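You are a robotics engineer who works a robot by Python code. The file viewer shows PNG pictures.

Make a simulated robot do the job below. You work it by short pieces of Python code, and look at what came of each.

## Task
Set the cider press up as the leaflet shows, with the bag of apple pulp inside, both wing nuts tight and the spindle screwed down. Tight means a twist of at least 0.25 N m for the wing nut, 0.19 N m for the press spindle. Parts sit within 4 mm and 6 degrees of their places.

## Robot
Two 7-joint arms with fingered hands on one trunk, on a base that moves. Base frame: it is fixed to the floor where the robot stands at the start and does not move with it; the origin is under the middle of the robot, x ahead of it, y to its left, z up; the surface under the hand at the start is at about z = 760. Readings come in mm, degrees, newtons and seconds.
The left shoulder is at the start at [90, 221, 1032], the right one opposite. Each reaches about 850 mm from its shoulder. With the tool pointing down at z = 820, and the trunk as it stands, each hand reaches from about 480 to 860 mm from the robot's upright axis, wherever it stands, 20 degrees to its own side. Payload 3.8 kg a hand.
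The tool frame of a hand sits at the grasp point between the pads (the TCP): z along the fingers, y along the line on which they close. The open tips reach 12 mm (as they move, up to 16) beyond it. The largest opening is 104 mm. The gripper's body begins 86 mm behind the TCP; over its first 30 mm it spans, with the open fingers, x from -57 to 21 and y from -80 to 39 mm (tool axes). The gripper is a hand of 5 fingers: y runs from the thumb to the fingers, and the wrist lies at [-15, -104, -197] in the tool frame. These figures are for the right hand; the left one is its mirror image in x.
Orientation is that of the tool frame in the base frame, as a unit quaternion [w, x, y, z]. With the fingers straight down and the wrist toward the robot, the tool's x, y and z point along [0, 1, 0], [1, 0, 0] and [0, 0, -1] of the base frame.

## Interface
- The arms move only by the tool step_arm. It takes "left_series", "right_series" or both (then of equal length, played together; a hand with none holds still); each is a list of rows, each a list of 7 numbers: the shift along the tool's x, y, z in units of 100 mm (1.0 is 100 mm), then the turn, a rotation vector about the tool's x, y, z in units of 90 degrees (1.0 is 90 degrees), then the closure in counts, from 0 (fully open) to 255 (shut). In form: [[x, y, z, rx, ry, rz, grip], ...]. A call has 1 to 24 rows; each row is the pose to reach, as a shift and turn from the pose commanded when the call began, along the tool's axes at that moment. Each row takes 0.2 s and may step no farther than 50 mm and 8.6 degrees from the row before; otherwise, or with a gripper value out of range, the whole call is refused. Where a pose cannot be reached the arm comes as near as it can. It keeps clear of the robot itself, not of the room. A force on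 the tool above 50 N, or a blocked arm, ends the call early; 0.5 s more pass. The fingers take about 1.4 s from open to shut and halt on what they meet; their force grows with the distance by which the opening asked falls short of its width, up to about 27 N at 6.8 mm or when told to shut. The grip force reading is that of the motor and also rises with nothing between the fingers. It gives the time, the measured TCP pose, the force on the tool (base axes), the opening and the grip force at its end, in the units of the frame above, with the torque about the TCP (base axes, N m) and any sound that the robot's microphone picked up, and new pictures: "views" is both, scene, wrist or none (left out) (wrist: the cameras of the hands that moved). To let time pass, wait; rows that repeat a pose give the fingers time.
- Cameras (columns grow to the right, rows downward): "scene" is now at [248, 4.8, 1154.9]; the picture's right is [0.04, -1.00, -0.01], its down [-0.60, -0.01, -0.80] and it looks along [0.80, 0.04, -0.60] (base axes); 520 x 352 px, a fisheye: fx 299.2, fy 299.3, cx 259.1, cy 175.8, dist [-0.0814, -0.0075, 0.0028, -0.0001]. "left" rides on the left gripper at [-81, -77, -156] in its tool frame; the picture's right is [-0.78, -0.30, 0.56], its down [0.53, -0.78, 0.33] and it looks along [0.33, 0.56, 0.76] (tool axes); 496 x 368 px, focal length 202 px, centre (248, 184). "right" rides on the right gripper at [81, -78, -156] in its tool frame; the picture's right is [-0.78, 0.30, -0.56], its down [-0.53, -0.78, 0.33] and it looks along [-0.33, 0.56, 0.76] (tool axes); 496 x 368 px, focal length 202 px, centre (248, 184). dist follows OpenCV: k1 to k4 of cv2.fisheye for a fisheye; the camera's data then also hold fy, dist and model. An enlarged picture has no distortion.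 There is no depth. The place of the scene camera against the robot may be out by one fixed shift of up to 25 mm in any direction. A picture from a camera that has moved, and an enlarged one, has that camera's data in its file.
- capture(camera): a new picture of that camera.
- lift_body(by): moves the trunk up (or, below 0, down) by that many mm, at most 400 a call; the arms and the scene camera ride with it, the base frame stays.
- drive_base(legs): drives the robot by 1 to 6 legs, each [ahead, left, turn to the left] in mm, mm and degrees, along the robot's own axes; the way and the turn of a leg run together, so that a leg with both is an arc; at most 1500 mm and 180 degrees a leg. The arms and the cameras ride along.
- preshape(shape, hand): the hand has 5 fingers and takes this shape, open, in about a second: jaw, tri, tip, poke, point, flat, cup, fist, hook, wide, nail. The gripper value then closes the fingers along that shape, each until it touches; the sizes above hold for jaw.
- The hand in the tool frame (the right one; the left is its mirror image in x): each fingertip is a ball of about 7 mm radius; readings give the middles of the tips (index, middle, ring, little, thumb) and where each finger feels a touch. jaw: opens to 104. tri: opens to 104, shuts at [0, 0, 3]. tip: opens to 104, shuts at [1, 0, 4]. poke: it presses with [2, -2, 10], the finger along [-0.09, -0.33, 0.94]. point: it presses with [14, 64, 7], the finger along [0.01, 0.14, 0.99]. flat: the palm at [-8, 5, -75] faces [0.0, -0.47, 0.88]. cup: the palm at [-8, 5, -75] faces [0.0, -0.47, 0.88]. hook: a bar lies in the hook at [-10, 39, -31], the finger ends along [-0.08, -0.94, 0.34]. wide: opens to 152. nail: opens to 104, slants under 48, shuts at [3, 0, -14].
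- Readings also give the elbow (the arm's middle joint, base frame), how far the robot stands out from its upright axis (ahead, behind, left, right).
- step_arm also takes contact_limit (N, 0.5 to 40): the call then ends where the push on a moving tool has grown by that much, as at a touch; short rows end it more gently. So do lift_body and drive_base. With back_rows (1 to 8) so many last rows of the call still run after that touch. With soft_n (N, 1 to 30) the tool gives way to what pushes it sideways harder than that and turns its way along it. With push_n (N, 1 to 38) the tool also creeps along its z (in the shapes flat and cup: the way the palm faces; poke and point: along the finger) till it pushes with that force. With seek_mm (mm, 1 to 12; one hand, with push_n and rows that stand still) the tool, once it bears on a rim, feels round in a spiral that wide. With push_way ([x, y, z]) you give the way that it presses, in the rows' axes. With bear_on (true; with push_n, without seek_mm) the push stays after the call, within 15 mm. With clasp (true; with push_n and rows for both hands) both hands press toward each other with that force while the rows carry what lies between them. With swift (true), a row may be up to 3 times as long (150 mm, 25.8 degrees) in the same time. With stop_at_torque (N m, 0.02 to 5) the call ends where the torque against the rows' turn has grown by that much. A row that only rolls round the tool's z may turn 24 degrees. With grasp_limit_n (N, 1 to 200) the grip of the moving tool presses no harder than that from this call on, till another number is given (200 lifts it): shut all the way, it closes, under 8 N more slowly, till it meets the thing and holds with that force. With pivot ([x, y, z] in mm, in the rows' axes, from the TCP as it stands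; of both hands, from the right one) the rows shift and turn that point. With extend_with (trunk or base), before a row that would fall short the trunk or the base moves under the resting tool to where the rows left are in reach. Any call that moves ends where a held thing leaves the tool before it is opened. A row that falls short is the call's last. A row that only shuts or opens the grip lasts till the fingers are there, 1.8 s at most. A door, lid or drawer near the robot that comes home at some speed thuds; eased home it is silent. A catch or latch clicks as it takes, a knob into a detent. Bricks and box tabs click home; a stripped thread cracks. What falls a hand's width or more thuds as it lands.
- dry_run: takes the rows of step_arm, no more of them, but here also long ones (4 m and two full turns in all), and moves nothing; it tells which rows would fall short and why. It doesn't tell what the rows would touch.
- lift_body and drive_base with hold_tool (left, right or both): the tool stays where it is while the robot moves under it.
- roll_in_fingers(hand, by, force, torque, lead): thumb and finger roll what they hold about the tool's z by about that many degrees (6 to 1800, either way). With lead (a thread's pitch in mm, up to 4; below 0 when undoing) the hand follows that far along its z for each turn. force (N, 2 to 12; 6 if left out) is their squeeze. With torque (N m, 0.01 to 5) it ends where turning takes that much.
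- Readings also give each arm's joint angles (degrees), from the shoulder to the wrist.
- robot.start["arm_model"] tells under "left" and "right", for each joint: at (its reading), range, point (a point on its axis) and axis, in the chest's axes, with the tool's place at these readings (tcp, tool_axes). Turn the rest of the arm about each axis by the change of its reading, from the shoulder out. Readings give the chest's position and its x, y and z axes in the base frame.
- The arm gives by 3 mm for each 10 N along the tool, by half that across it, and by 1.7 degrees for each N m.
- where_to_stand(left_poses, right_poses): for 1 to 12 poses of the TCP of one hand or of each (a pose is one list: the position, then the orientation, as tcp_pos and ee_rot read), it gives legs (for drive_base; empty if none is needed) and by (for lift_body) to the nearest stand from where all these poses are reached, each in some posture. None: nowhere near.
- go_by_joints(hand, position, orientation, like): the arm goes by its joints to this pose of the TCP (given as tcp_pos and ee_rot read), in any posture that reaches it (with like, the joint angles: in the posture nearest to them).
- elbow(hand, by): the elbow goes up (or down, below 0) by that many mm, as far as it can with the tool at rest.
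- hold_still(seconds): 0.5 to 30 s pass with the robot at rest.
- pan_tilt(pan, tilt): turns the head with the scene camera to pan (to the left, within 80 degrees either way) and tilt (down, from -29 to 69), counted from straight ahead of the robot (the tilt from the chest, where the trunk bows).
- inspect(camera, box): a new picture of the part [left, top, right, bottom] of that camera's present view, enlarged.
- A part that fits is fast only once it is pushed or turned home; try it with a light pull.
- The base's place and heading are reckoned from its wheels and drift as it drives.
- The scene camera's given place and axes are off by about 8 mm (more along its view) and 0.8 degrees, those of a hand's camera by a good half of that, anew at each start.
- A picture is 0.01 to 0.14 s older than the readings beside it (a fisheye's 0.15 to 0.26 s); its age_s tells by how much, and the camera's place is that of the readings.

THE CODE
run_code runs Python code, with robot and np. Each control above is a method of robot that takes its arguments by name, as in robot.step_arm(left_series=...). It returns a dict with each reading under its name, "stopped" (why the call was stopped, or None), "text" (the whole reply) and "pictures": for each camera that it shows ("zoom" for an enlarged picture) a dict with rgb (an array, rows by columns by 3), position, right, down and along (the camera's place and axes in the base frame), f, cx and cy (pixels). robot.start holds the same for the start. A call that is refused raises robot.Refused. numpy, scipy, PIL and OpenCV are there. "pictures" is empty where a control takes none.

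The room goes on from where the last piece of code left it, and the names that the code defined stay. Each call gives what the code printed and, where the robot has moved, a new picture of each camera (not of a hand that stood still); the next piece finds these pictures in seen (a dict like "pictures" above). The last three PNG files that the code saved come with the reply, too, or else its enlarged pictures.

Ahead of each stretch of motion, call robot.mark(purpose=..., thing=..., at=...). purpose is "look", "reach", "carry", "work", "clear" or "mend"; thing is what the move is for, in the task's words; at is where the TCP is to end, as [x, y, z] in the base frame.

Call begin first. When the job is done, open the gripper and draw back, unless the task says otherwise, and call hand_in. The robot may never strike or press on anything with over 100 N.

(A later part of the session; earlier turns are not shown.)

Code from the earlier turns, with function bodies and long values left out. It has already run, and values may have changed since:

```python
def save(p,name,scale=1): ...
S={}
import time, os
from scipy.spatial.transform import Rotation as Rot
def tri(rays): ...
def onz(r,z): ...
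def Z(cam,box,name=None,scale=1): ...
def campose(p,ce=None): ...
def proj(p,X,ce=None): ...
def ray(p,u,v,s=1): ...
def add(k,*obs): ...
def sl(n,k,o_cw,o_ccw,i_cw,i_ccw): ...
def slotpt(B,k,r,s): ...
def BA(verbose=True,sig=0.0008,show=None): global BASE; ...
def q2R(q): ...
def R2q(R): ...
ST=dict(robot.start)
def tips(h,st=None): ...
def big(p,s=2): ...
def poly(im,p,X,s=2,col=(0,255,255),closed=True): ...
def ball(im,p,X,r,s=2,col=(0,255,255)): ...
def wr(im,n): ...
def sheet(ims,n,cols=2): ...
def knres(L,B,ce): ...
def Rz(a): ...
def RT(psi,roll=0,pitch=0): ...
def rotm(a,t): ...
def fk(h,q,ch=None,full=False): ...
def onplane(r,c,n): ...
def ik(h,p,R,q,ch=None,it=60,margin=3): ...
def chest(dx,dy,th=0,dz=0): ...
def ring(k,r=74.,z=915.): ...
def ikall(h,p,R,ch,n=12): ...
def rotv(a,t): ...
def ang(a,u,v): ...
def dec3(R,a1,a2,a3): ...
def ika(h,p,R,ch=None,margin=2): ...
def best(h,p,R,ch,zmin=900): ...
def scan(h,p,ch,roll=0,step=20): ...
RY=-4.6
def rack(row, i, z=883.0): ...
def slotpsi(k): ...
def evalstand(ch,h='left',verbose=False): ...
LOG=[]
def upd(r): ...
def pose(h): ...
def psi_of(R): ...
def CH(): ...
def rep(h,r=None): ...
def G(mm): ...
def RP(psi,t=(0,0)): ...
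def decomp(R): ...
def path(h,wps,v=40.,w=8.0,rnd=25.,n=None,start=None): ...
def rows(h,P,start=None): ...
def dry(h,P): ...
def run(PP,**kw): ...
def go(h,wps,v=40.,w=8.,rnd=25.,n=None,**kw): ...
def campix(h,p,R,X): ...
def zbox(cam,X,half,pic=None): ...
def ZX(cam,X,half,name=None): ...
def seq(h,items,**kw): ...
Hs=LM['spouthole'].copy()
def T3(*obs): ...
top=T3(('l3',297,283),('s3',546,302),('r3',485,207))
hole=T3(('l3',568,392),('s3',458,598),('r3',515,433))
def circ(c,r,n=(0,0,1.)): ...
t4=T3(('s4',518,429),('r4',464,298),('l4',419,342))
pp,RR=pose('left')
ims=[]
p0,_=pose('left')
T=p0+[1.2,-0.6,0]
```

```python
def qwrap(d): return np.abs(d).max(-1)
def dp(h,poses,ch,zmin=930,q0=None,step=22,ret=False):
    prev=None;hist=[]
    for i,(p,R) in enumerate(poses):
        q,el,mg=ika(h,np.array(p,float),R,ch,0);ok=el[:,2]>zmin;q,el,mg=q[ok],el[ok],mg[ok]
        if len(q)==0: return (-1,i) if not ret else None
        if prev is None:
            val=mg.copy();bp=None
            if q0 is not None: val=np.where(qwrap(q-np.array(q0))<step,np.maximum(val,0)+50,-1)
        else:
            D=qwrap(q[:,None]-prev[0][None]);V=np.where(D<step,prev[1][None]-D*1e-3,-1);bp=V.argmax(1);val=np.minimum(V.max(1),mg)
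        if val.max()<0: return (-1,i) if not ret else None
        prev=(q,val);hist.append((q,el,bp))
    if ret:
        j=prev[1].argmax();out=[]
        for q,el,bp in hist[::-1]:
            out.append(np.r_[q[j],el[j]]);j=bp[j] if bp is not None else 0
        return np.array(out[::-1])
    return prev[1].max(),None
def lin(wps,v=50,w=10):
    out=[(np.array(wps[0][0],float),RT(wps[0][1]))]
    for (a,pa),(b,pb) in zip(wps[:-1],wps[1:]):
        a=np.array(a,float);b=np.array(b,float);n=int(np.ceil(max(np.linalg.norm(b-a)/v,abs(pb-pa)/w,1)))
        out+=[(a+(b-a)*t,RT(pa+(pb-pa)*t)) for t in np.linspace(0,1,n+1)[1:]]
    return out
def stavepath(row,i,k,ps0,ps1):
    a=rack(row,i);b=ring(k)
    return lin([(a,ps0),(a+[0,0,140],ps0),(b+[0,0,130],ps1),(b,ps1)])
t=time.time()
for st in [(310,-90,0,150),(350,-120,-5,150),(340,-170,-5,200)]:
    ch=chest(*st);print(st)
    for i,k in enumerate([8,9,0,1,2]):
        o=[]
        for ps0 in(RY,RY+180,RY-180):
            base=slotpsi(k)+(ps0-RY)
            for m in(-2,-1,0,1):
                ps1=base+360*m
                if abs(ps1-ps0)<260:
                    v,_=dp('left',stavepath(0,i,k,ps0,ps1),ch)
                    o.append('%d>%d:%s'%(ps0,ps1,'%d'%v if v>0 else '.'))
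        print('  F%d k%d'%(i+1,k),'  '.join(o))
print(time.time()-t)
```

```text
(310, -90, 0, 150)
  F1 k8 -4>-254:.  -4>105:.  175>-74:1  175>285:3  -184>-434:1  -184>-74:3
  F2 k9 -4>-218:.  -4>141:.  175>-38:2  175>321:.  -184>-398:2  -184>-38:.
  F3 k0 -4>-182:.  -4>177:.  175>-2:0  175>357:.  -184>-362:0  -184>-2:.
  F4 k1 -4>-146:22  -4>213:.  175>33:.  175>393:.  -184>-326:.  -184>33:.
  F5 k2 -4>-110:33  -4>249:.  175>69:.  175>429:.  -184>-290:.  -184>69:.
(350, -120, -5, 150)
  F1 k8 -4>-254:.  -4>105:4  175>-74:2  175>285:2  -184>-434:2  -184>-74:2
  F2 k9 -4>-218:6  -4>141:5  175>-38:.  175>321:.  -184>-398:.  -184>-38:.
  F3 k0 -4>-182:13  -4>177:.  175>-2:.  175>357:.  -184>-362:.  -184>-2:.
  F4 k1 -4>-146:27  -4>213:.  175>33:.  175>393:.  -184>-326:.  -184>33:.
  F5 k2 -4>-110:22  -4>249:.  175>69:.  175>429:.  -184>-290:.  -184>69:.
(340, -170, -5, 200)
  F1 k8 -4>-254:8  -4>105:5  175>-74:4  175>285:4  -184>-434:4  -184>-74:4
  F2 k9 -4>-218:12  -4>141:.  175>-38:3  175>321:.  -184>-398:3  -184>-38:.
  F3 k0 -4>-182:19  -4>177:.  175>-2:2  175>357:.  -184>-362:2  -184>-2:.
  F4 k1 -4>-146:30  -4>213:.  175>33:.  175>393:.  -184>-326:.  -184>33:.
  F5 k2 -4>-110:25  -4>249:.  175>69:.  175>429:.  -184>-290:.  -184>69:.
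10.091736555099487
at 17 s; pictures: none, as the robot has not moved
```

```python
p0,_=pose('left')
robot.mark(purpose='clear',thing='spout plug',at=[530,330,890])
r=seq('left',[(p0+[0,0,2],-85.5,None,G(26))])
PL=path('left',[(p0+[0,0,50],-84,None,G(30)),([585,-60,885],-65),([520,330,890],-10,None,G(32))],v=40)
dry('left',PL)
r=run({'left':PL})
S['s6']=ZX('scene',Hs+[0,0,10],30,'a.png');S['r6']=ZX('right',Hs+[0,0,10],30,'b.png')
```

```text
left t 17.7 p [ 621.5 -156.2  816.1] psi -85.5 tilt [ 0.13 -0.45] F [0.9, -1.8, 2.2] T [-0.01, -0.02, 0.03] open 18.4 gf 0.1 q [100.5, -6.7, -79.7, 38.6, 103.7, -65.3, -46.2] stop: None
    left_touch: [[-9.0, 16.4, 5.6], [4.9, 9.9, 4.0], -, -, [-1.8, -17.5, 5.9]] | left joints allow a turn about the tool's z of: [10.0, -110.0] | heard: pop
dry left 15 every row is in reach | left fingertips at the last pose, as now bent (base frame): [[535.0, 317.0, 887.0], [538.0, 334.0, 888.0], [521.0, 354.0, 958.0], [523.0, 366.0, 962.0], [505.0, 331.0, 889.0]]
left t 21.3 p [521.2 328.8 891.5] psi -10.1 tilt [-0.13  0.34] F [-0.1, -0.5, 0.0] T [0.0, 0.01, -0.04] open 31.8 gf 0.0 q [111.7, 87.5, -85.7, 119.9, 79.8, -64.1, 24.9] stop: None
    left joints allow a turn about the tool's z of: [180.0, -160.0]
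at 21 s; pictures: scene, left, a.png, b.png
```

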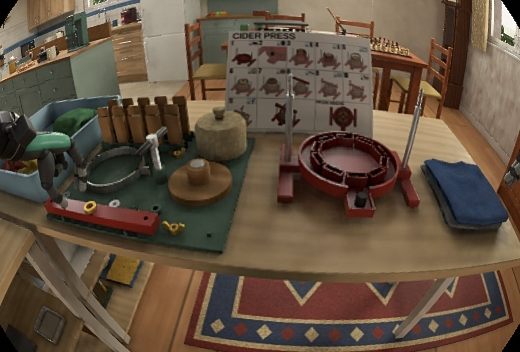

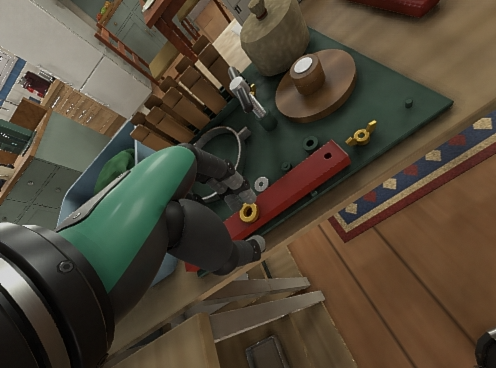

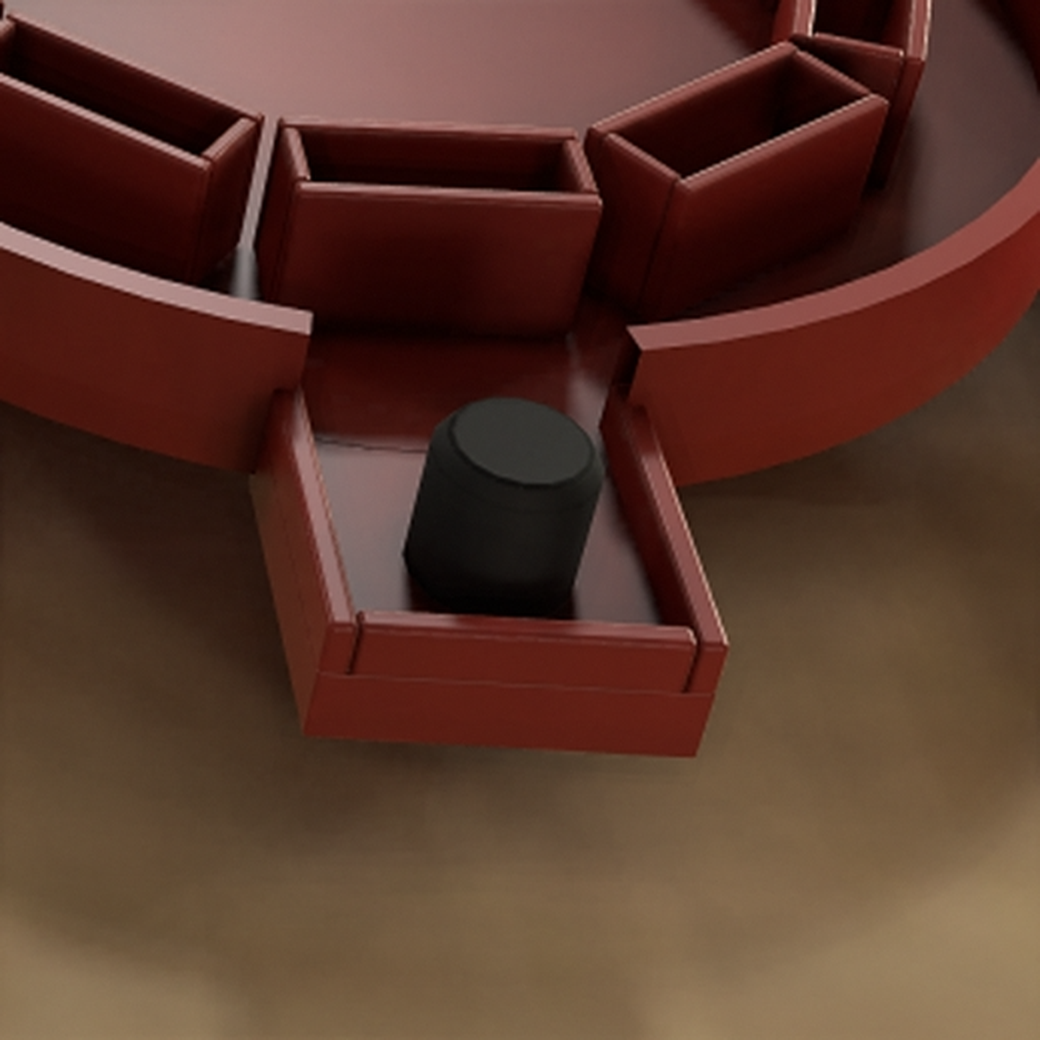

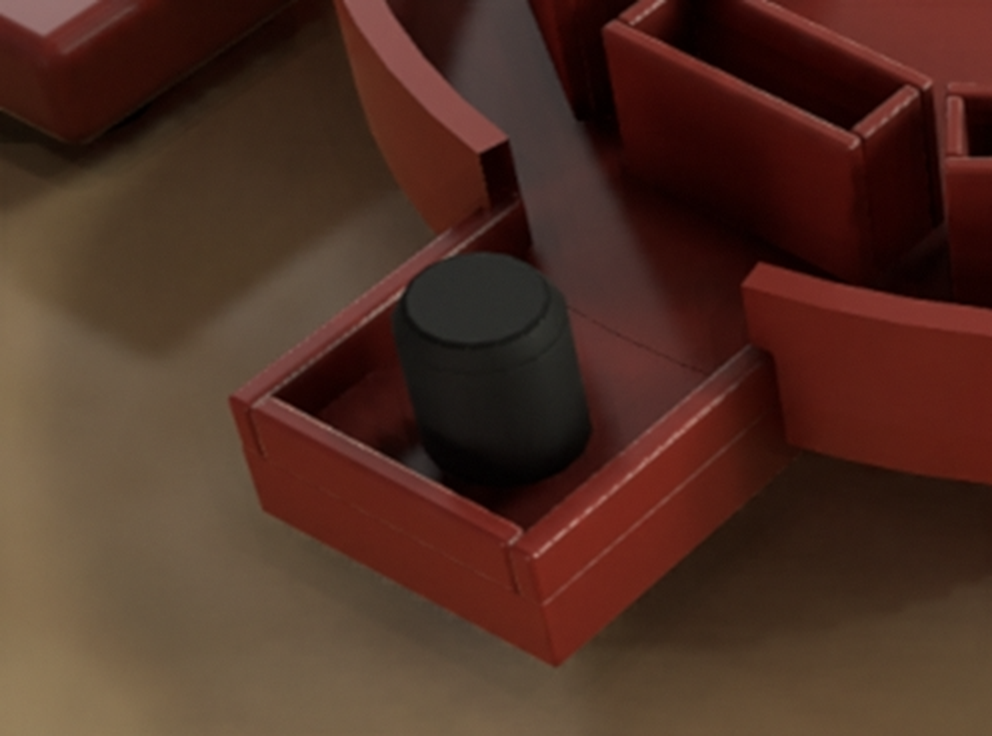

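```python
t6=T3(('s6',525,441),('r6',478,298));a=T3(('s6',726,647),('r6',529,560));b=T3(('s6',326,626),('r6',231,398))
print(LOG[-2]);print(LOG[-1][-300:])
print(T3(('s5',518,435),('r5',462,299)))
```

```text
[ 622.79 -159.71  820.69] [0.91 0.91]
[ 600.01 -182.34  806.12] [0.67 0.67]
[ 602.91 -132.83  805.61] [0.82 0.82]
time_s: 17.7
left_tcp_pos: [621.5, -156.2, 816.1]
left_ee_rot: [-0.001, 0.999, 0.039, -0.004]
left_force: [0.9, -1.8, 2.2]
left_ft_torque: [-0.01, -0.02, 0.03]
left_opening: 18.4
left_grip_force: 0.1
left_shape: tri
left_fingertips: [[-10.0, 16.1, 4.0], [8.5, 15.1, 3.3], [25.5, -4.0, -66.2], [36.6, -5.1, -70.4], [-0.8, -15.9, 1.9]]
left_touch: [[-9.0, 16.4, 5.6], [4.9, 9.9, 4.0], -, -, [-1.8, -17.5, 5.9]]
left_joint angles: [100.5, -6.7, -79.7, 38.6, 103.7, -65.3, -46.2]
left_elbow: [376.6, 156.9, 1008.1]
right_tcp_pos: [449.6, -396.3, 951.2]
right_ee_rot: [-0.197, 0.62, 0.741, 0.166]
right_force: [0.0, -0.9, -0.2]
right_ft_torque: [0.01, -0.03, 0.01]
right_opening: 103.6
right_grip_force: 0.1
right_shape: jaw
right_fingertips: [[6.0, 58.7, 3.7], [-11.2, 59.3, 4.1], [-27.8, 59.0, -0.2], [-42.9, 57.3, -19.4], [0.5, -59.1, 2.3]]
right_joint angles: [168.5, 108.2, -125.5, 106.9, -70.6, 81.5, -172.5]
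right_elbow: [73.4, -505.8, 964.1]
left joints allow a turn about the tool's z of: [10.0, -110.0]
trunk travel left (down, up): [-125.0, 331.0]
robot x, y, heading: [-2.4, -0.7, 0.0]
stands out: [686.0, 316.0, 290.0, 576.0]
chest position: [51.7, -0.3, 1041.7]
chest axes: [[0.9593, 0.0, -0.2824], [0.0001, 1.0, 0.0002], [0.2824, -0.0002, 0.9593]]
head pan, tilt: [2.2, 20.4]
heard: pop
 z of: [180.0, -160.0]
trunk travel left (down, up): [-125.0, 331.0]
robot x, y, heading: [-2.4, -0.7, 0.0]
stands out: [584.0, 316.0, 577.0, 576.0]
chest position: [52.8, -0.4, 1043.8]
chest axes: [[0.9596, 0.0, -0.2812], [0.0001, 1.0, 0.0001], [0.2812, -0.0001, 0.9596]]
head pan, tilt: [2.2, 20.4]
[ 619.62 -159.2   823.42] [0.35 0.35]
[ 619.62 -159.2   823.42]
at 21 s; pictures: none, as the robot has not moved
```

```python
PG=np.array([622.,-159.,821.5])
robot.mark(purpose='mend',thing='spout plug',at=[624,-161,831])
r=upd(robot.preshape(shape='poke',hand='right'));print(ST['right_fingertips'])
Rp=RP(10);Tp=PG-Rp@np.array([2,-2,10.])
PR=path('right',[(Tp+[-25,-30,50],10,(0,5)),(Tp+[0,0,14],10)],v=36)
dry('right',PR+path('right',[(Tp+[0,0,-6],10)],start=PR[-1][:2]))
```

```text
[[2.9, 4.9, 4.8], [-9.2, -3.4, -44.3], [-24.9, -6.8, -52.0], [-37.7, -9.1, -56.5], [11.3, 2.0, -38.0]]
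dry right 12 every row is in reach | right fingertips at the last pose, as now bent (base frame): [[628.0, -159.0, 820.0], [622.0, -171.0, 868.0], [621.0, -187.0, 876.0], [621.0, -200.0, 880.0], [622.0, -150.0, 862.0]]
at 23 s; pictures: scene, right
```

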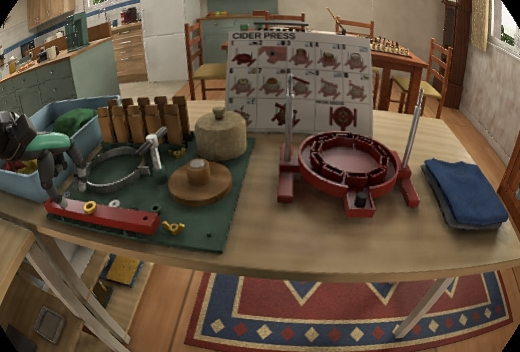

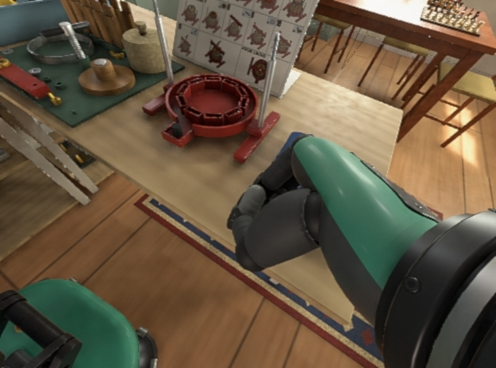

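```python
Tp=PG-Rp@np.array([2.9,3.5,11.])
PR=path('right',[(Tp+[-25,-30,50],10,(0,5)),(Tp+[0,0,12],10)],v=36)
r=run({'right':PR});print(ST['right_fingertips'],tips('right')[0])
S['s7']=ZX('scene',Hs+[0,0,20],30,'a.png');S['r7']=ZX('right',Hs+[0,0,20],50,'b.png')
```

```text
right t 25.5 p [ 618.2 -163.7  842.9] psi 10.1 tilt [ 0.01 -0.16] F [0.2, -0.5, -0.2] T [0.01, 0.01, 0.0] open 0.1 gf 0.0 q [134.4, 47.5, -122.8, 104.5, -105.0, 49.0, -125.6] stop: None
    right joints allow a turn about the tool's z of: [150.0, -20.0]
[[2.3, 1.5, 2.7], [-8.9, -3.7, -47.2], [-25.2, -7.0, -56.7], [-37.2, -8.4, -62.1], [6.1, -3.6, -41.6]] [ 619.27 -161.18  840.19]
at 25 s; pictures: scene, right, a.png, b.png
```

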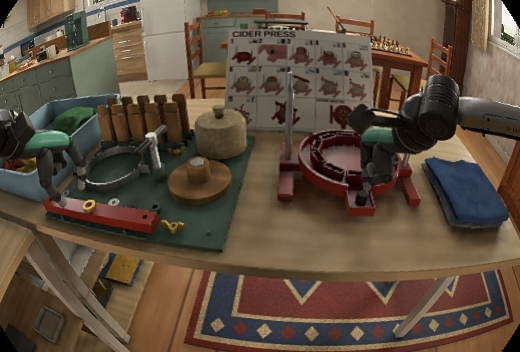

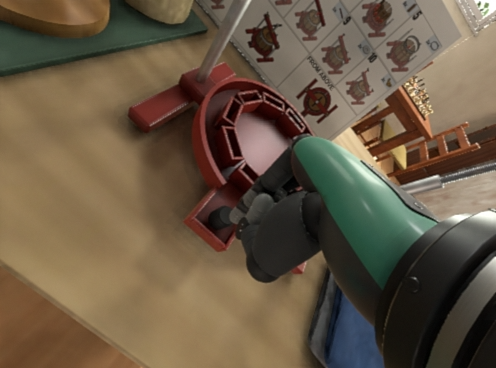

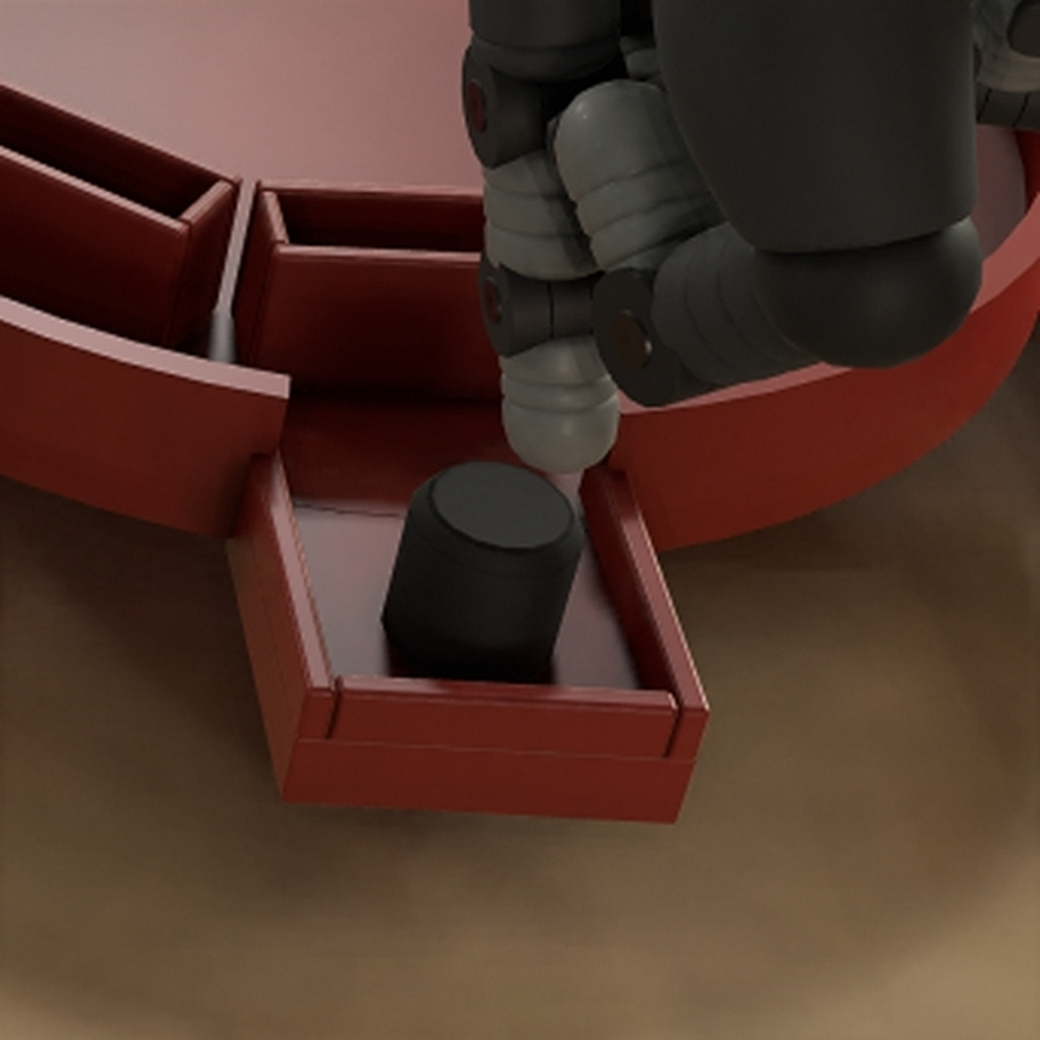

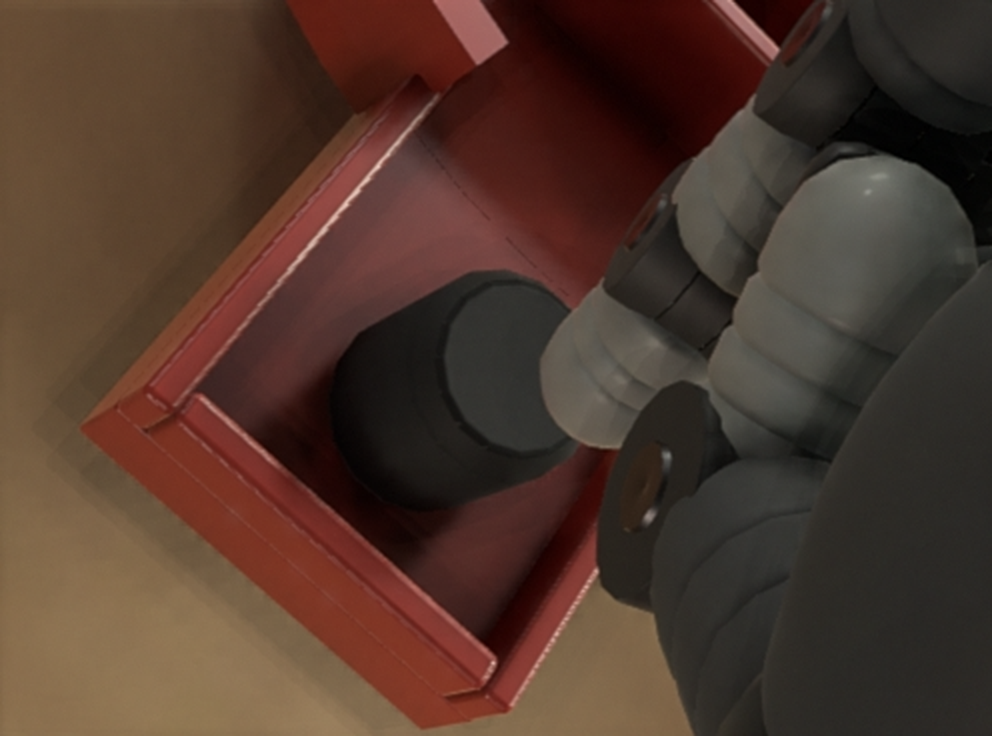

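```python
pt=T3(('s7',502,505),('r7',517,367));ft=T3(('s7',560,420),('r7',607,378))
p0,_=pose('right');T=p0+np.r_[(pt-ft)[:2],0];print(T-p0)
r=seq('right',[([T[0],T[1],z],10,None,0) for z in(838,834,831,829,827,825,823,821,819)],contact_limit=14)
S['s8']=ZX('scene',Hs+[0,0,20],30,'a.png');print(tips('right')[0])
```

```text
[ 625.19 -160.53  817.76] [0.31 0.31]
[ 621.25 -163.34  835.27] [0.24 0.24]
[3.94 2.81 0.  ]
right t 27.7 p [ 626.1 -160.1  832. ] psi 9.7 tilt [-0.86  0.58] F [-0.1, -0.5, 2.7] T [0.02, -0.01, -0.01] open 0.1 gf 0.0 q [132.3, 46.2, -123.2, 102.8, -107.1, 46.7, -123.5] stop: stopped in row 8 (right hand): the force on the tool changed by as much as was asked; the commanded pose now lies on the row's line, as far along as the tool got
    right_touch: [[4.4, 2.0, 10.9], -, -, -, -] | right joints allow a turn about the tool's z of: [140.0, -20.0] | heard: snap | stopped in row 8 (right hand): the force on the tool changed by as much as was asked; the commanded pose now lies on the row's line, as far along as the tool got
[ 625.04 -157.71  828.22]
at 28 s; pictures: scene, right, a.png
```

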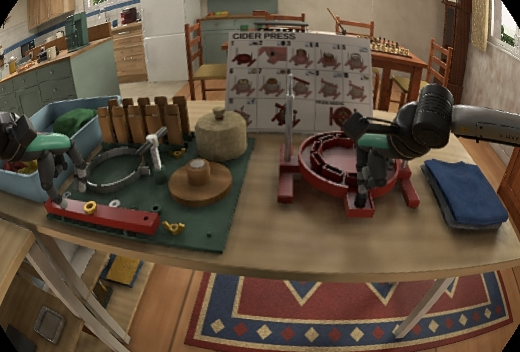

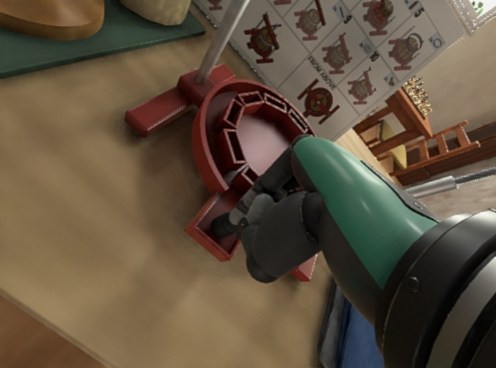

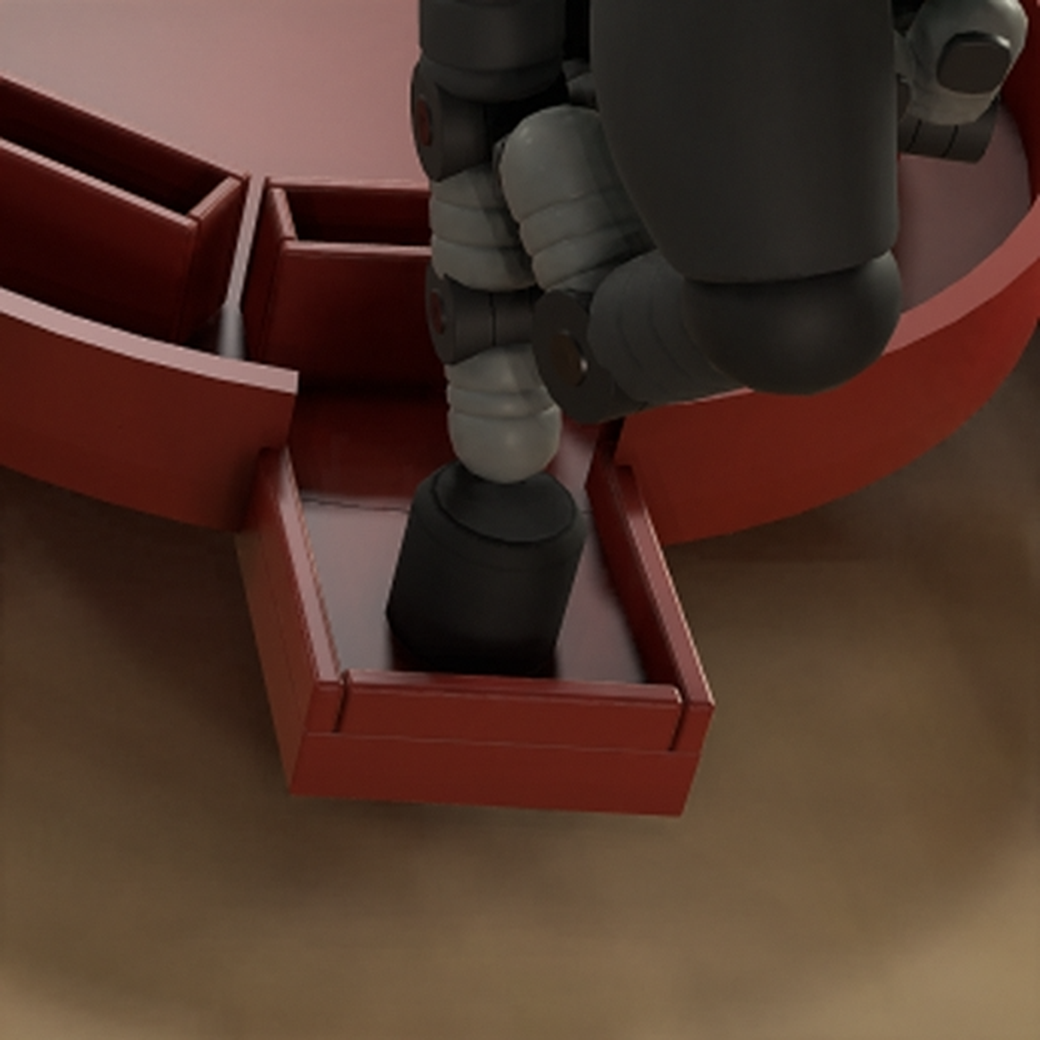

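```python
p0,_=pose('right')
robot.mark(purpose='clear',thing='spout plug',at=[450,-400,930])
PR=path('right',[(p0+[0,0,40],10),([450,-400,930],8,(0,28))],v=40)
dry('right',PR);r=run({'right':PR})
S['r9']=ZX('right',[700,-163,830],80,'a.png');S['s9']=ZX('scene',Hs+[0,0,20],30)
robot.mark(purpose='reach',thing='staves',at=[850,245,950])
r=upd(robot.lift_body(by=200));print(r['text'])
```

```text
dry right 10 every row is in reach | right fingertips at the last pose, as now bent (base frame): [[448.0, -396.0, 928.0], [450.0, -430.0, 967.0], [449.0, -448.0, 968.0], [450.0, -462.0, 967.0], [449.0, -414.0, 969.0]]
right t 30.3 p [ 448.  -398.4  933. ] psi 8.1 tilt [ 0.06 27.98] F [0.4, 0.0, -0.2] T [-0.01, -0.01, 0.02] open 0.1 gf 0.1 q [158.0, 109.1, -118.7, 109.7, -71.9, 77.1, -172.7] stop: None
    right joints allow a turn about the tool's z of: [140.0, 0.0]
time_s: 33.6
left_tcp_pos: [522.4, 328.5, 1090.2]
left_ee_rot: [-0.001, 0.767, 0.641, 0.002]
left_force: [-0.3, 0.4, 1.3]
left_ft_torque: [0.01, -0.03, -0.01]
left_opening: 31.8
left_grip_force: 0.1
left_shape: tri
left_fingertips: [[-8.7, 22.3, 4.0], [9.4, 22.6, 4.9], [25.0, -6.7, -56.6], [36.2, -7.6, -61.6], [-0.5, -24.2, 2.8]]
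left_joint angles: [65.9, 73.1, -52.9, 105.6, 72.9, -67.9, 20.4]
left_elbow: [130.3, 496.1, 1222.1]
right_tcp_pos: [425.1, -399.7, 1190.0]
right_ee_rot: [-0.137, 0.627, 0.741, 0.198]
right_force: [-0.1, -0.3, 1.2]
right_ft_torque: [-0.02, -0.01, 0.01]
right_opening: 0.1
right_grip_force: 0.1
right_shape: poke
right_fingertips: [[2.4, 0.3, 2.9], [-8.9, -3.7, -47.2], [-25.2, -7.0, -56.7], [-37.2, -8.4, -62.1], [6.1, -3.6, -41.6]]
right_joint angles: [169.3, 107.1, -137.3, 104.9, -75.5, 76.4, -172.4]
right_elbow: [28.1, -504.9, 1183.3]
trunk travel left (down, up): [-326.0, 130.0]
robot x, y, heading: [-2.3, -0.7, 0.0]
stands out: [585.0, 316.0, 565.0, 569.0]
chest position: [-15.0, -0.3, 1252.2]
chest axes: [[0.9988, 0.0, -0.0489], [0.0, 1.0, 0.0001], [0.0489, -0.0001, 0.9988]]
head pan, tilt: [2.2, 20.4]
the right hand was carried 23.0 mm aside
at 34 s; pictures: scene, right, left, a.png
```

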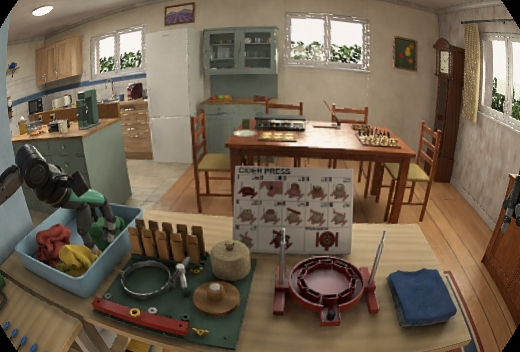

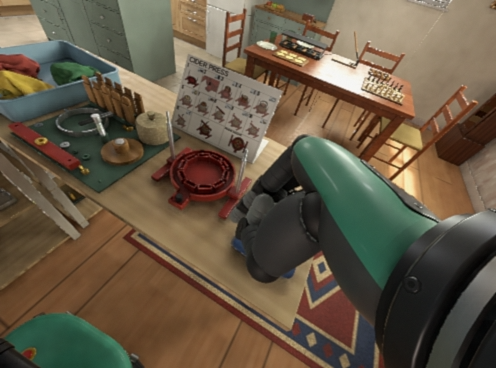

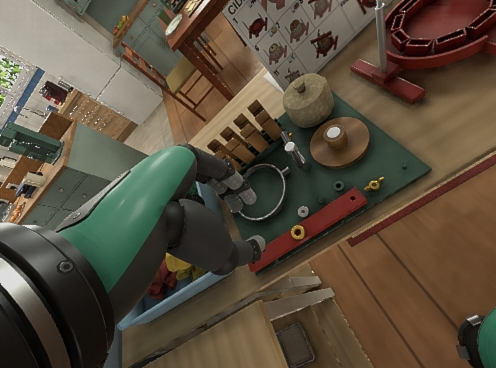

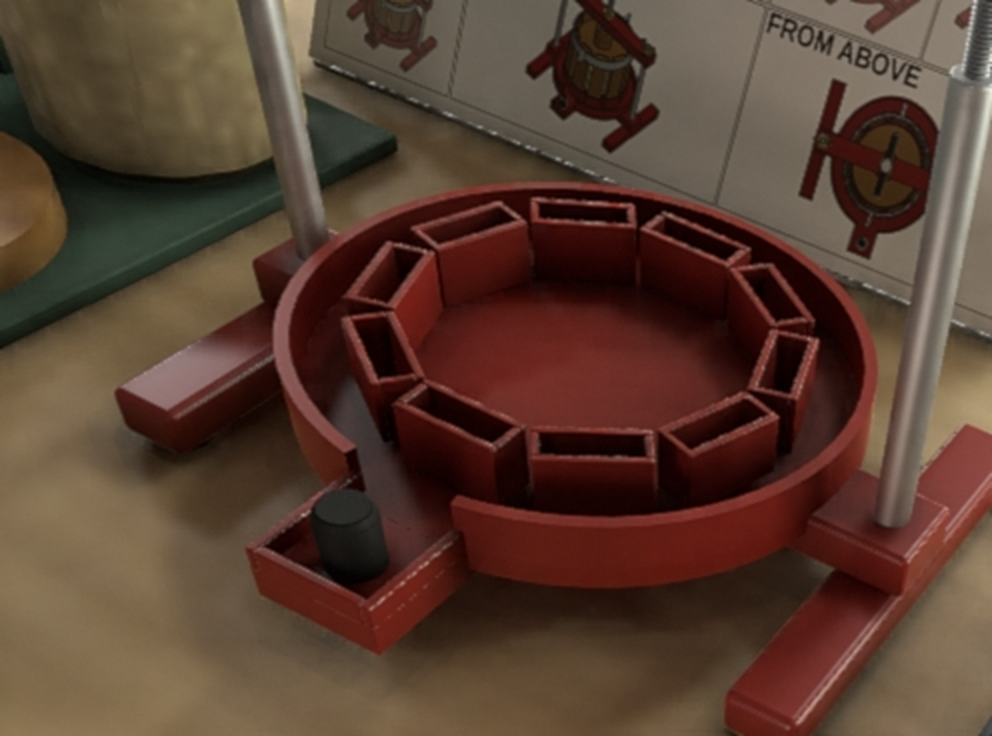

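```python
for x,y in [(1000,300),(1050,300),(1100,300),(1050,50),(1100,50),(1150,50)]:
    r=robot.where_to_stand(left_poses=[[x,y,1000]+R2q(RT(0))]);print(x,y,r['text'].replace('\n',' '))
def chest(dx,dy,th=0,dz=200):
    f=dz/200;b=np.radians(max(0,16.35-13.55*f));c=np.array([55-67.7*min(f,1.2),0,1043.6+208.6*f])
    return Rz(th)@c+[dx,dy,0],Rz(th)@Rot.from_euler('y',b).as_matrix()
def farscore(st):
    ch=chest(*st);return [dp('left',stavepath(0,i,k,RY,(slotpsi(k)+30)%360-390 ),ch)[0] for i,k in enumerate([8,9,0,1,2])]
t=time.time()
for st in [(375,-170,-5,200),(375,-200,-5,200),(375,-170,-15,200),(375,-130,-15,200),(375,-130,-25,200),(375,-200,-15,200),(400,-170,-10,200),(340,-170,-15,200),(340,-200,-15,200),(340,-150,-25,200),(375,-170,-5,100),(350,-170,-15,100)]:
    print(st,np.round(farscore(st)))
print(time.time()-t)
```

```text
1000 300 legs: [[300.0, 75.0, 0.0], [0.0, 0.0, -15.0]] by: -100.0
1050 300 legs: [[375.0, 75.0, 0.0]] by: -200.0
1100 300 legs: [[375.0, 75.0, 0.0], [0.0, 0.0, -15.0]] by: -200.0
1050 50 legs: [[375.0, 0.0, 0.0], [0.0, 0.0, -15.0]] by: -200.0
1100 50 legs: [[375.0, 0.0, 0.0], [0.0, 0.0, -15.0]] by: -200.0
1150 50 legs: [[300.0, 0.0, 0.0], [0.0, 0.0, -60.0]] by: -200.0
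(375, -170, -5, 200) [11. 11. 17. 28. 33.]
(375, -200, -5, 200) [13. 13. 17. 27. 34.]
(375, -170, -15, 200) [11. 14. 20. 30. 24.]
(375, -130, -15, 200) [ 8. 12. 19. 28. 23.]
(375, -130, -25, 200) [ 8. 13. 16. 18. 16.]
(375, -200, -15, 200) [12. 15. 20. 22. 26.]
(400, -170, -10, 200) [ 9. 15. 21. 31. 23.]
(340, -170, -15, 200) [12. 11. 17. 30. 32.]
(340, -200, -15, 200) [14. 12. 16. 29. 33.]
(340, -150, -25, 200) [10. 13. 15. 24. 24.]
(375, -170, -5, 100) [-1.  6. 12. 23. 28.]
(350, -170, -15, 100) [ 3.  7. 12. 24. 25.]
11.260806560516357
at 34 s; pictures: scene
```

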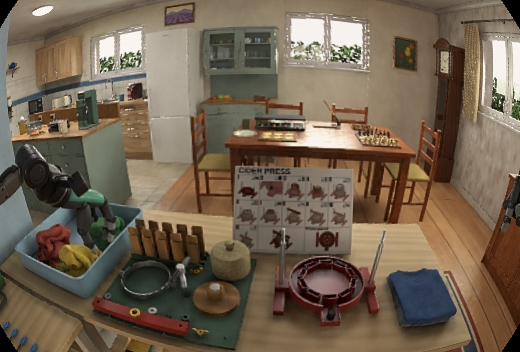

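```python
def nearscore(st,order=(7,6,5,4,3)):
    ch=chest(*st);return [dp('left',stavepath(1,i,k,RY,slotpsi(k)),ch)[0] for i,k in enumerate(order)]
t=time.time()
for st in [(375,-170,-5,200),(360,-140,-5,200),(360,-140,-10,200),(375,-170,-15,200),(350,-130,-15,200),(340,-150,-25,200),(330,-130,-20,200),(300,-50,0,200),(300,-100,-10,200),(280,-50,-10,200)]:
    print(st,np.round(farscore(st)),np.round(nearscore(st)))
print(time.time()-t)
```

```text
(375, -170, -5, 200) [11. 11. 17. 28. 33.] [ 9.  3. -1. -1. 11.]
(360, -140, -5, 200) [ 6.  3. 13. 27. 35.] [12.  8. -1. -1. 15.]
(360, -140, -10, 200) [ 9.  9. 16. 29. 30.] [ 8.  4. -1. -1. 11.]
(375, -170, -15, 200) [11. 14. 20. 30. 24.] [ 5. -1. -1. -1.  3.]
(350, -130, -15, 200) [10.  9. 17. 30. 28.] [ 1.  3. -1. -1.  9.]
(340, -150, -25, 200) [10. 13. 15. 24. 24.] [-1. -1. -1. -1.  3.]
(330, -130, -20, 200) [10.  9. 17. 29. 29.] [12.  3. -1. -1. 10.]
(300, -50, 0, 200) [-1. -1. -1. -1. 40.] [-1.  9. 23. 22. 36.]
(300, -100, -10, 200) [-1. -1. -1. 23. 43.] [11. 19. 10. 10. 25.]
(280, -50, -10, 200) [-1. -1. -1. -1. 45.] [-1. 17. 19. 18. 31.]
16.822787523269653
at 34 s; pictures: none, as the robot has not moved
```

```python
robot.mark(purpose='look',thing='staves and press base',at=[850,245,950])
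r=upd(robot.pan_tilt(pan=28,tilt=54))
p=r['pictures']['scene'];print({k:v for k,v in p.items() if k!='rgb'})
S['down']=Z('scene',[160,150,460,352],'a.png',2)
```

```text
{'position': array([ 101.6,   44. , 1343.1]), 'right': array([ 0.47, -0.88, -0.02]), 'down': array([-0.74, -0.38, -0.55]), 'along': array([ 0.48,  0.28, -0.83]), 'f': 299.2, 'cx': 259.1, 'cy': 175.8, 'fy': 299.3, 'dist': array([-0.08, -0.01,  0.  , -0.  ]), 'model': 'fisheye', 'age_s': 0.221}
at 35 s; pictures: scene, a.png
```

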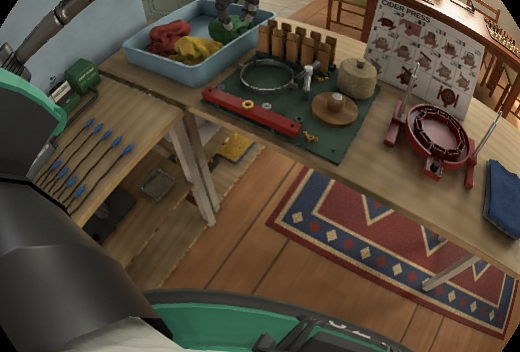

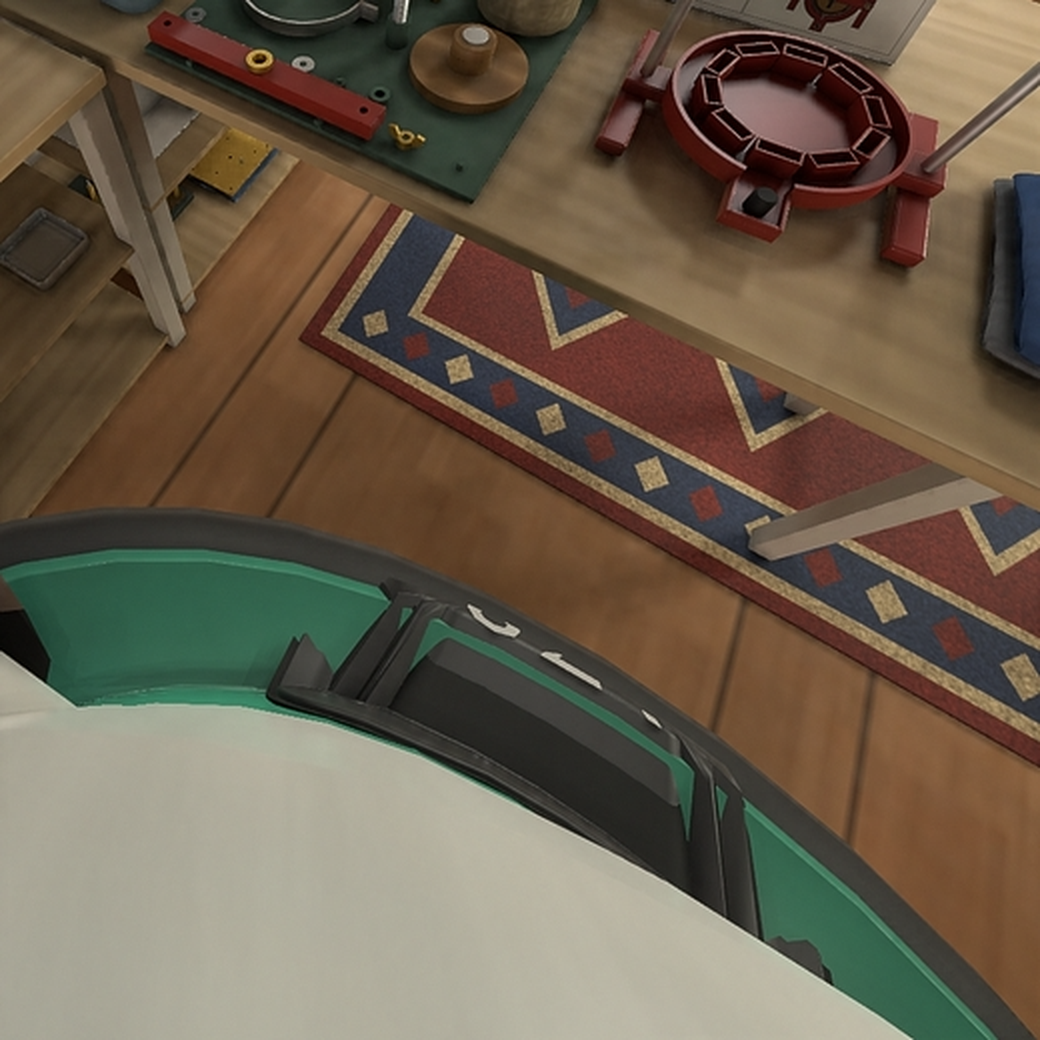

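```python
ps=[list(rack(0,4))+R2q(RT(RY)),list(ring(0))+R2q(RT(slotpsi(0))),list(ring(9))+R2q(RT(slotpsi(9))),list(ring(8))+R2q(RT(slotpsi(8))),list(ring(9,z=1040))+R2q(RT(slotpsi(9))),list(ring(8,z=1040))+R2q(RT(slotpsi(8)))]
print(robot.where_to_stand(left_poses=[[float(x) for x in p] for p in ps])['text'])
for x,y,z in [(900,50,1400),(950,50,1400),(1000,50,1400),(1000,50,1300),(1050,50,1300),(900,0,1500),(850,0,1500)]:
    r=robot.where_to_stand(left_poses=[[x,y,z]+R2q(RT(0))]);print(x,y,z,r['text'].replace('\n',' '))
Z('right',[0,250,200,368],'a.png',2);Z('left',[330,250,496,368],'b.png',2)
```

```text
legs: [[300.0, 75.0, 0.0], [0.0, 0.0, -90.0]]
by: -100.0
900 50 1400 legs: [[300.0, 0.0, 0.0], [0.0, 0.0, -15.0]] by: 100.0
950 50 1400 legs: [[225.0, 0.0, 0.0], [0.0, 0.0, -60.0]] by: 100.0
1000 50 1400 legs: [[300.0, 0.0, 0.0], [0.0, 0.0, -90.0]] by: 100.0
1000 50 1300 legs: [[225.0, 0.0, 0.0], [0.0, 0.0, -60.0]] by: 100.0
1050 50 1300 legs: [[300.0, 0.0, 0.0], [0.0, 0.0, -90.0]] by: 0.0
900 0 1500 legs: [[225.0, -75.0, 0.0], [0.0, 0.0, -60.0]] by: 100.0
850 0 1500 legs: [[225.0, 0.0, 0.0], [0.0, 0.0, -60.0]] by: 100.0
at 35 s; pictures: scene, a.png, b.png
```

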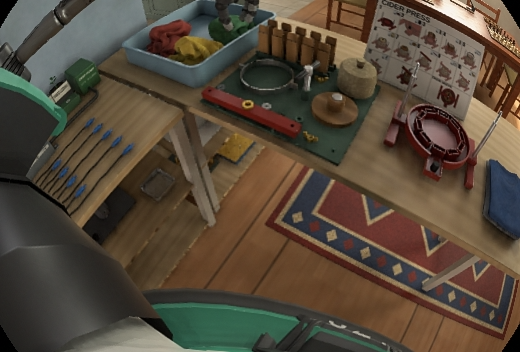

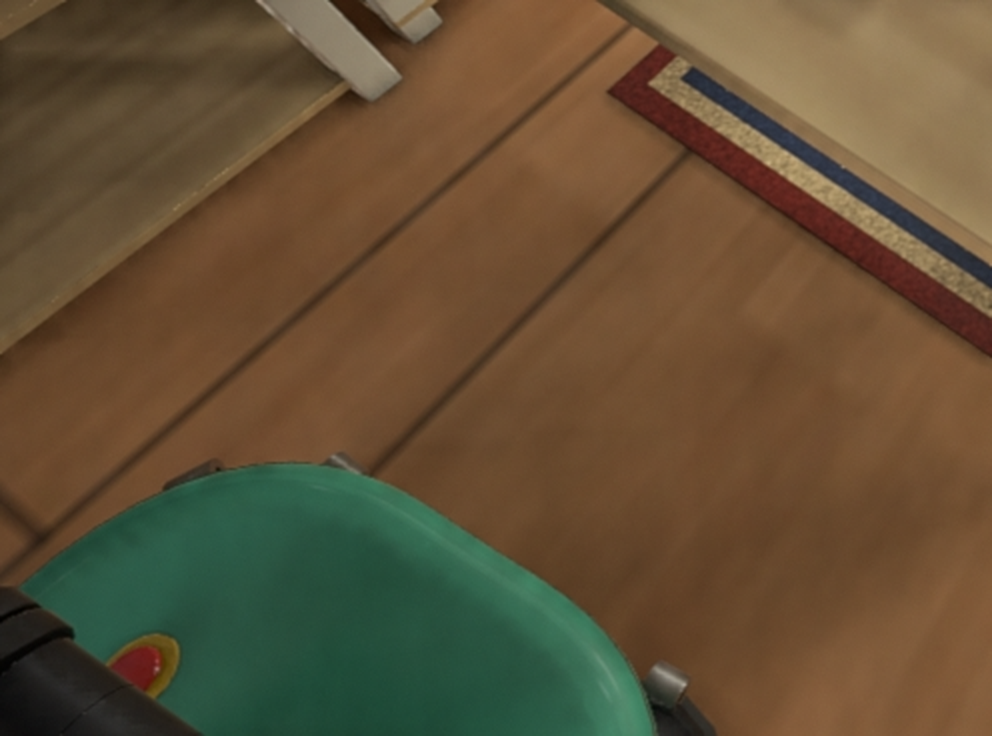

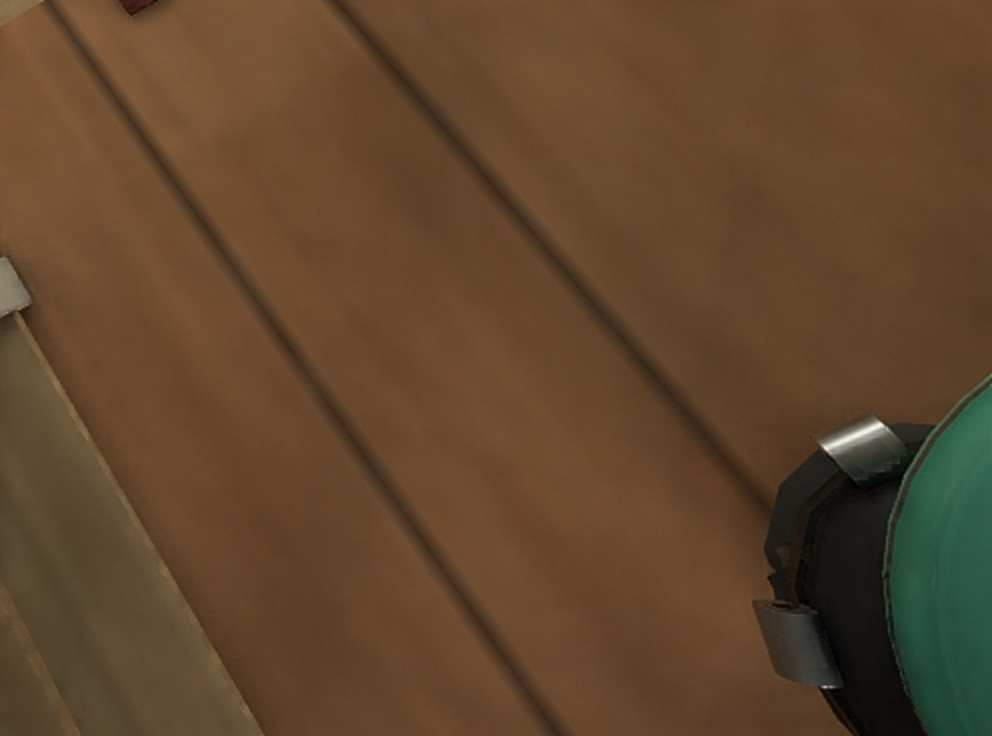

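```python
S['knee']=Z('right',[0,300,90,368],'a.png',2)
pk=S['knee']
p=Z('right',[0,250,200,368])
for uv in[(72,632),(15,590),(195,735)]:
    r_=ray(p,*uv,2);print(uv,[onplane(r_,np.array([0,y,0.]),np.array([0,1.,0])) for y in(140,100,0)])
for n,uv in [('low',(810,822)),('low2',(270,866)),('low',(890,768)),('low2',(180,795))]:
    r_=ray(S[n],*uv,2);print(n,[onz(r_,z) for z in(450,550,650,750)])
for dx,dy,th in [(300,-170,-15),(300,-200,-20),(300,-170,-30),(320,-200,-20),(320,-170,-25),(320,-230,-15),(300,-200,-35)]:
    for dz in(200,):
        print((dx,dy,th,dz),np.round(farscore((dx,dy,th,dz))))
```

```text
(72, 632) [array([ 97.27, 140.  , 366.45]), array([113.88, 100.  , 436.67]), array([155.4 ,   0.  , 612.21])]
(15, 590) [array([117.35, 140.  , 450.94]), array([132.53, 100.  , 515.12]), array([170.46,   0.  , 675.57])]
(195, 735) [array([ 31.6 , 140.  , 111.19]), array([ 52.9 , 100.  , 199.65]), array([106.16,   0.  , 420.8 ])]
low [array([148.06, 167.81, 450.  ]), array([159.87, 143.91, 550.  ]), array([171.69, 120.01, 650.  ]), array([183.5 ,  96.11, 750.  ])]
low2 [array([ 149.36, -178.26,  450.  ]), array([ 160.99, -152.68,  550.  ]), array([ 172.62, -127.11,  650.  ]), array([ 184.24, -101.54,  750.  ])]
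low [array([172.62, 113.64, 450.  ]), array([180.92,  97.48, 550.  ]), array([189.22,  81.33, 650.  ]), array([197.52,  65.17, 750.  ])]
low2 [array([ 173.24, -119.84,  450.  ]), array([ 181.45, -102.62,  550.  ]), array([189.67, -85.39, 650.  ]), array([197.88, -68.17, 750.  ])]
(300, -170, -15, 200) [11.  5. 10. 27. 32.]
(300, -200, -20, 200) [12. 10. 13. 22. -1.]
(300, -170, -30, 200) [12.  6. 16. 22. 26.]
(320, -200, -20, 200) [13. 12. 16. 28. 25.]
(320, -170, -25, 200) [10. 11. 17. 17. 27.]
(320, -230, -15, 200) [13. 11. 14. 21. -1.]
(300, -200, -35, 200) [10. 11. 15. 19. -1.]
at 35 s; pictures: a.png
```

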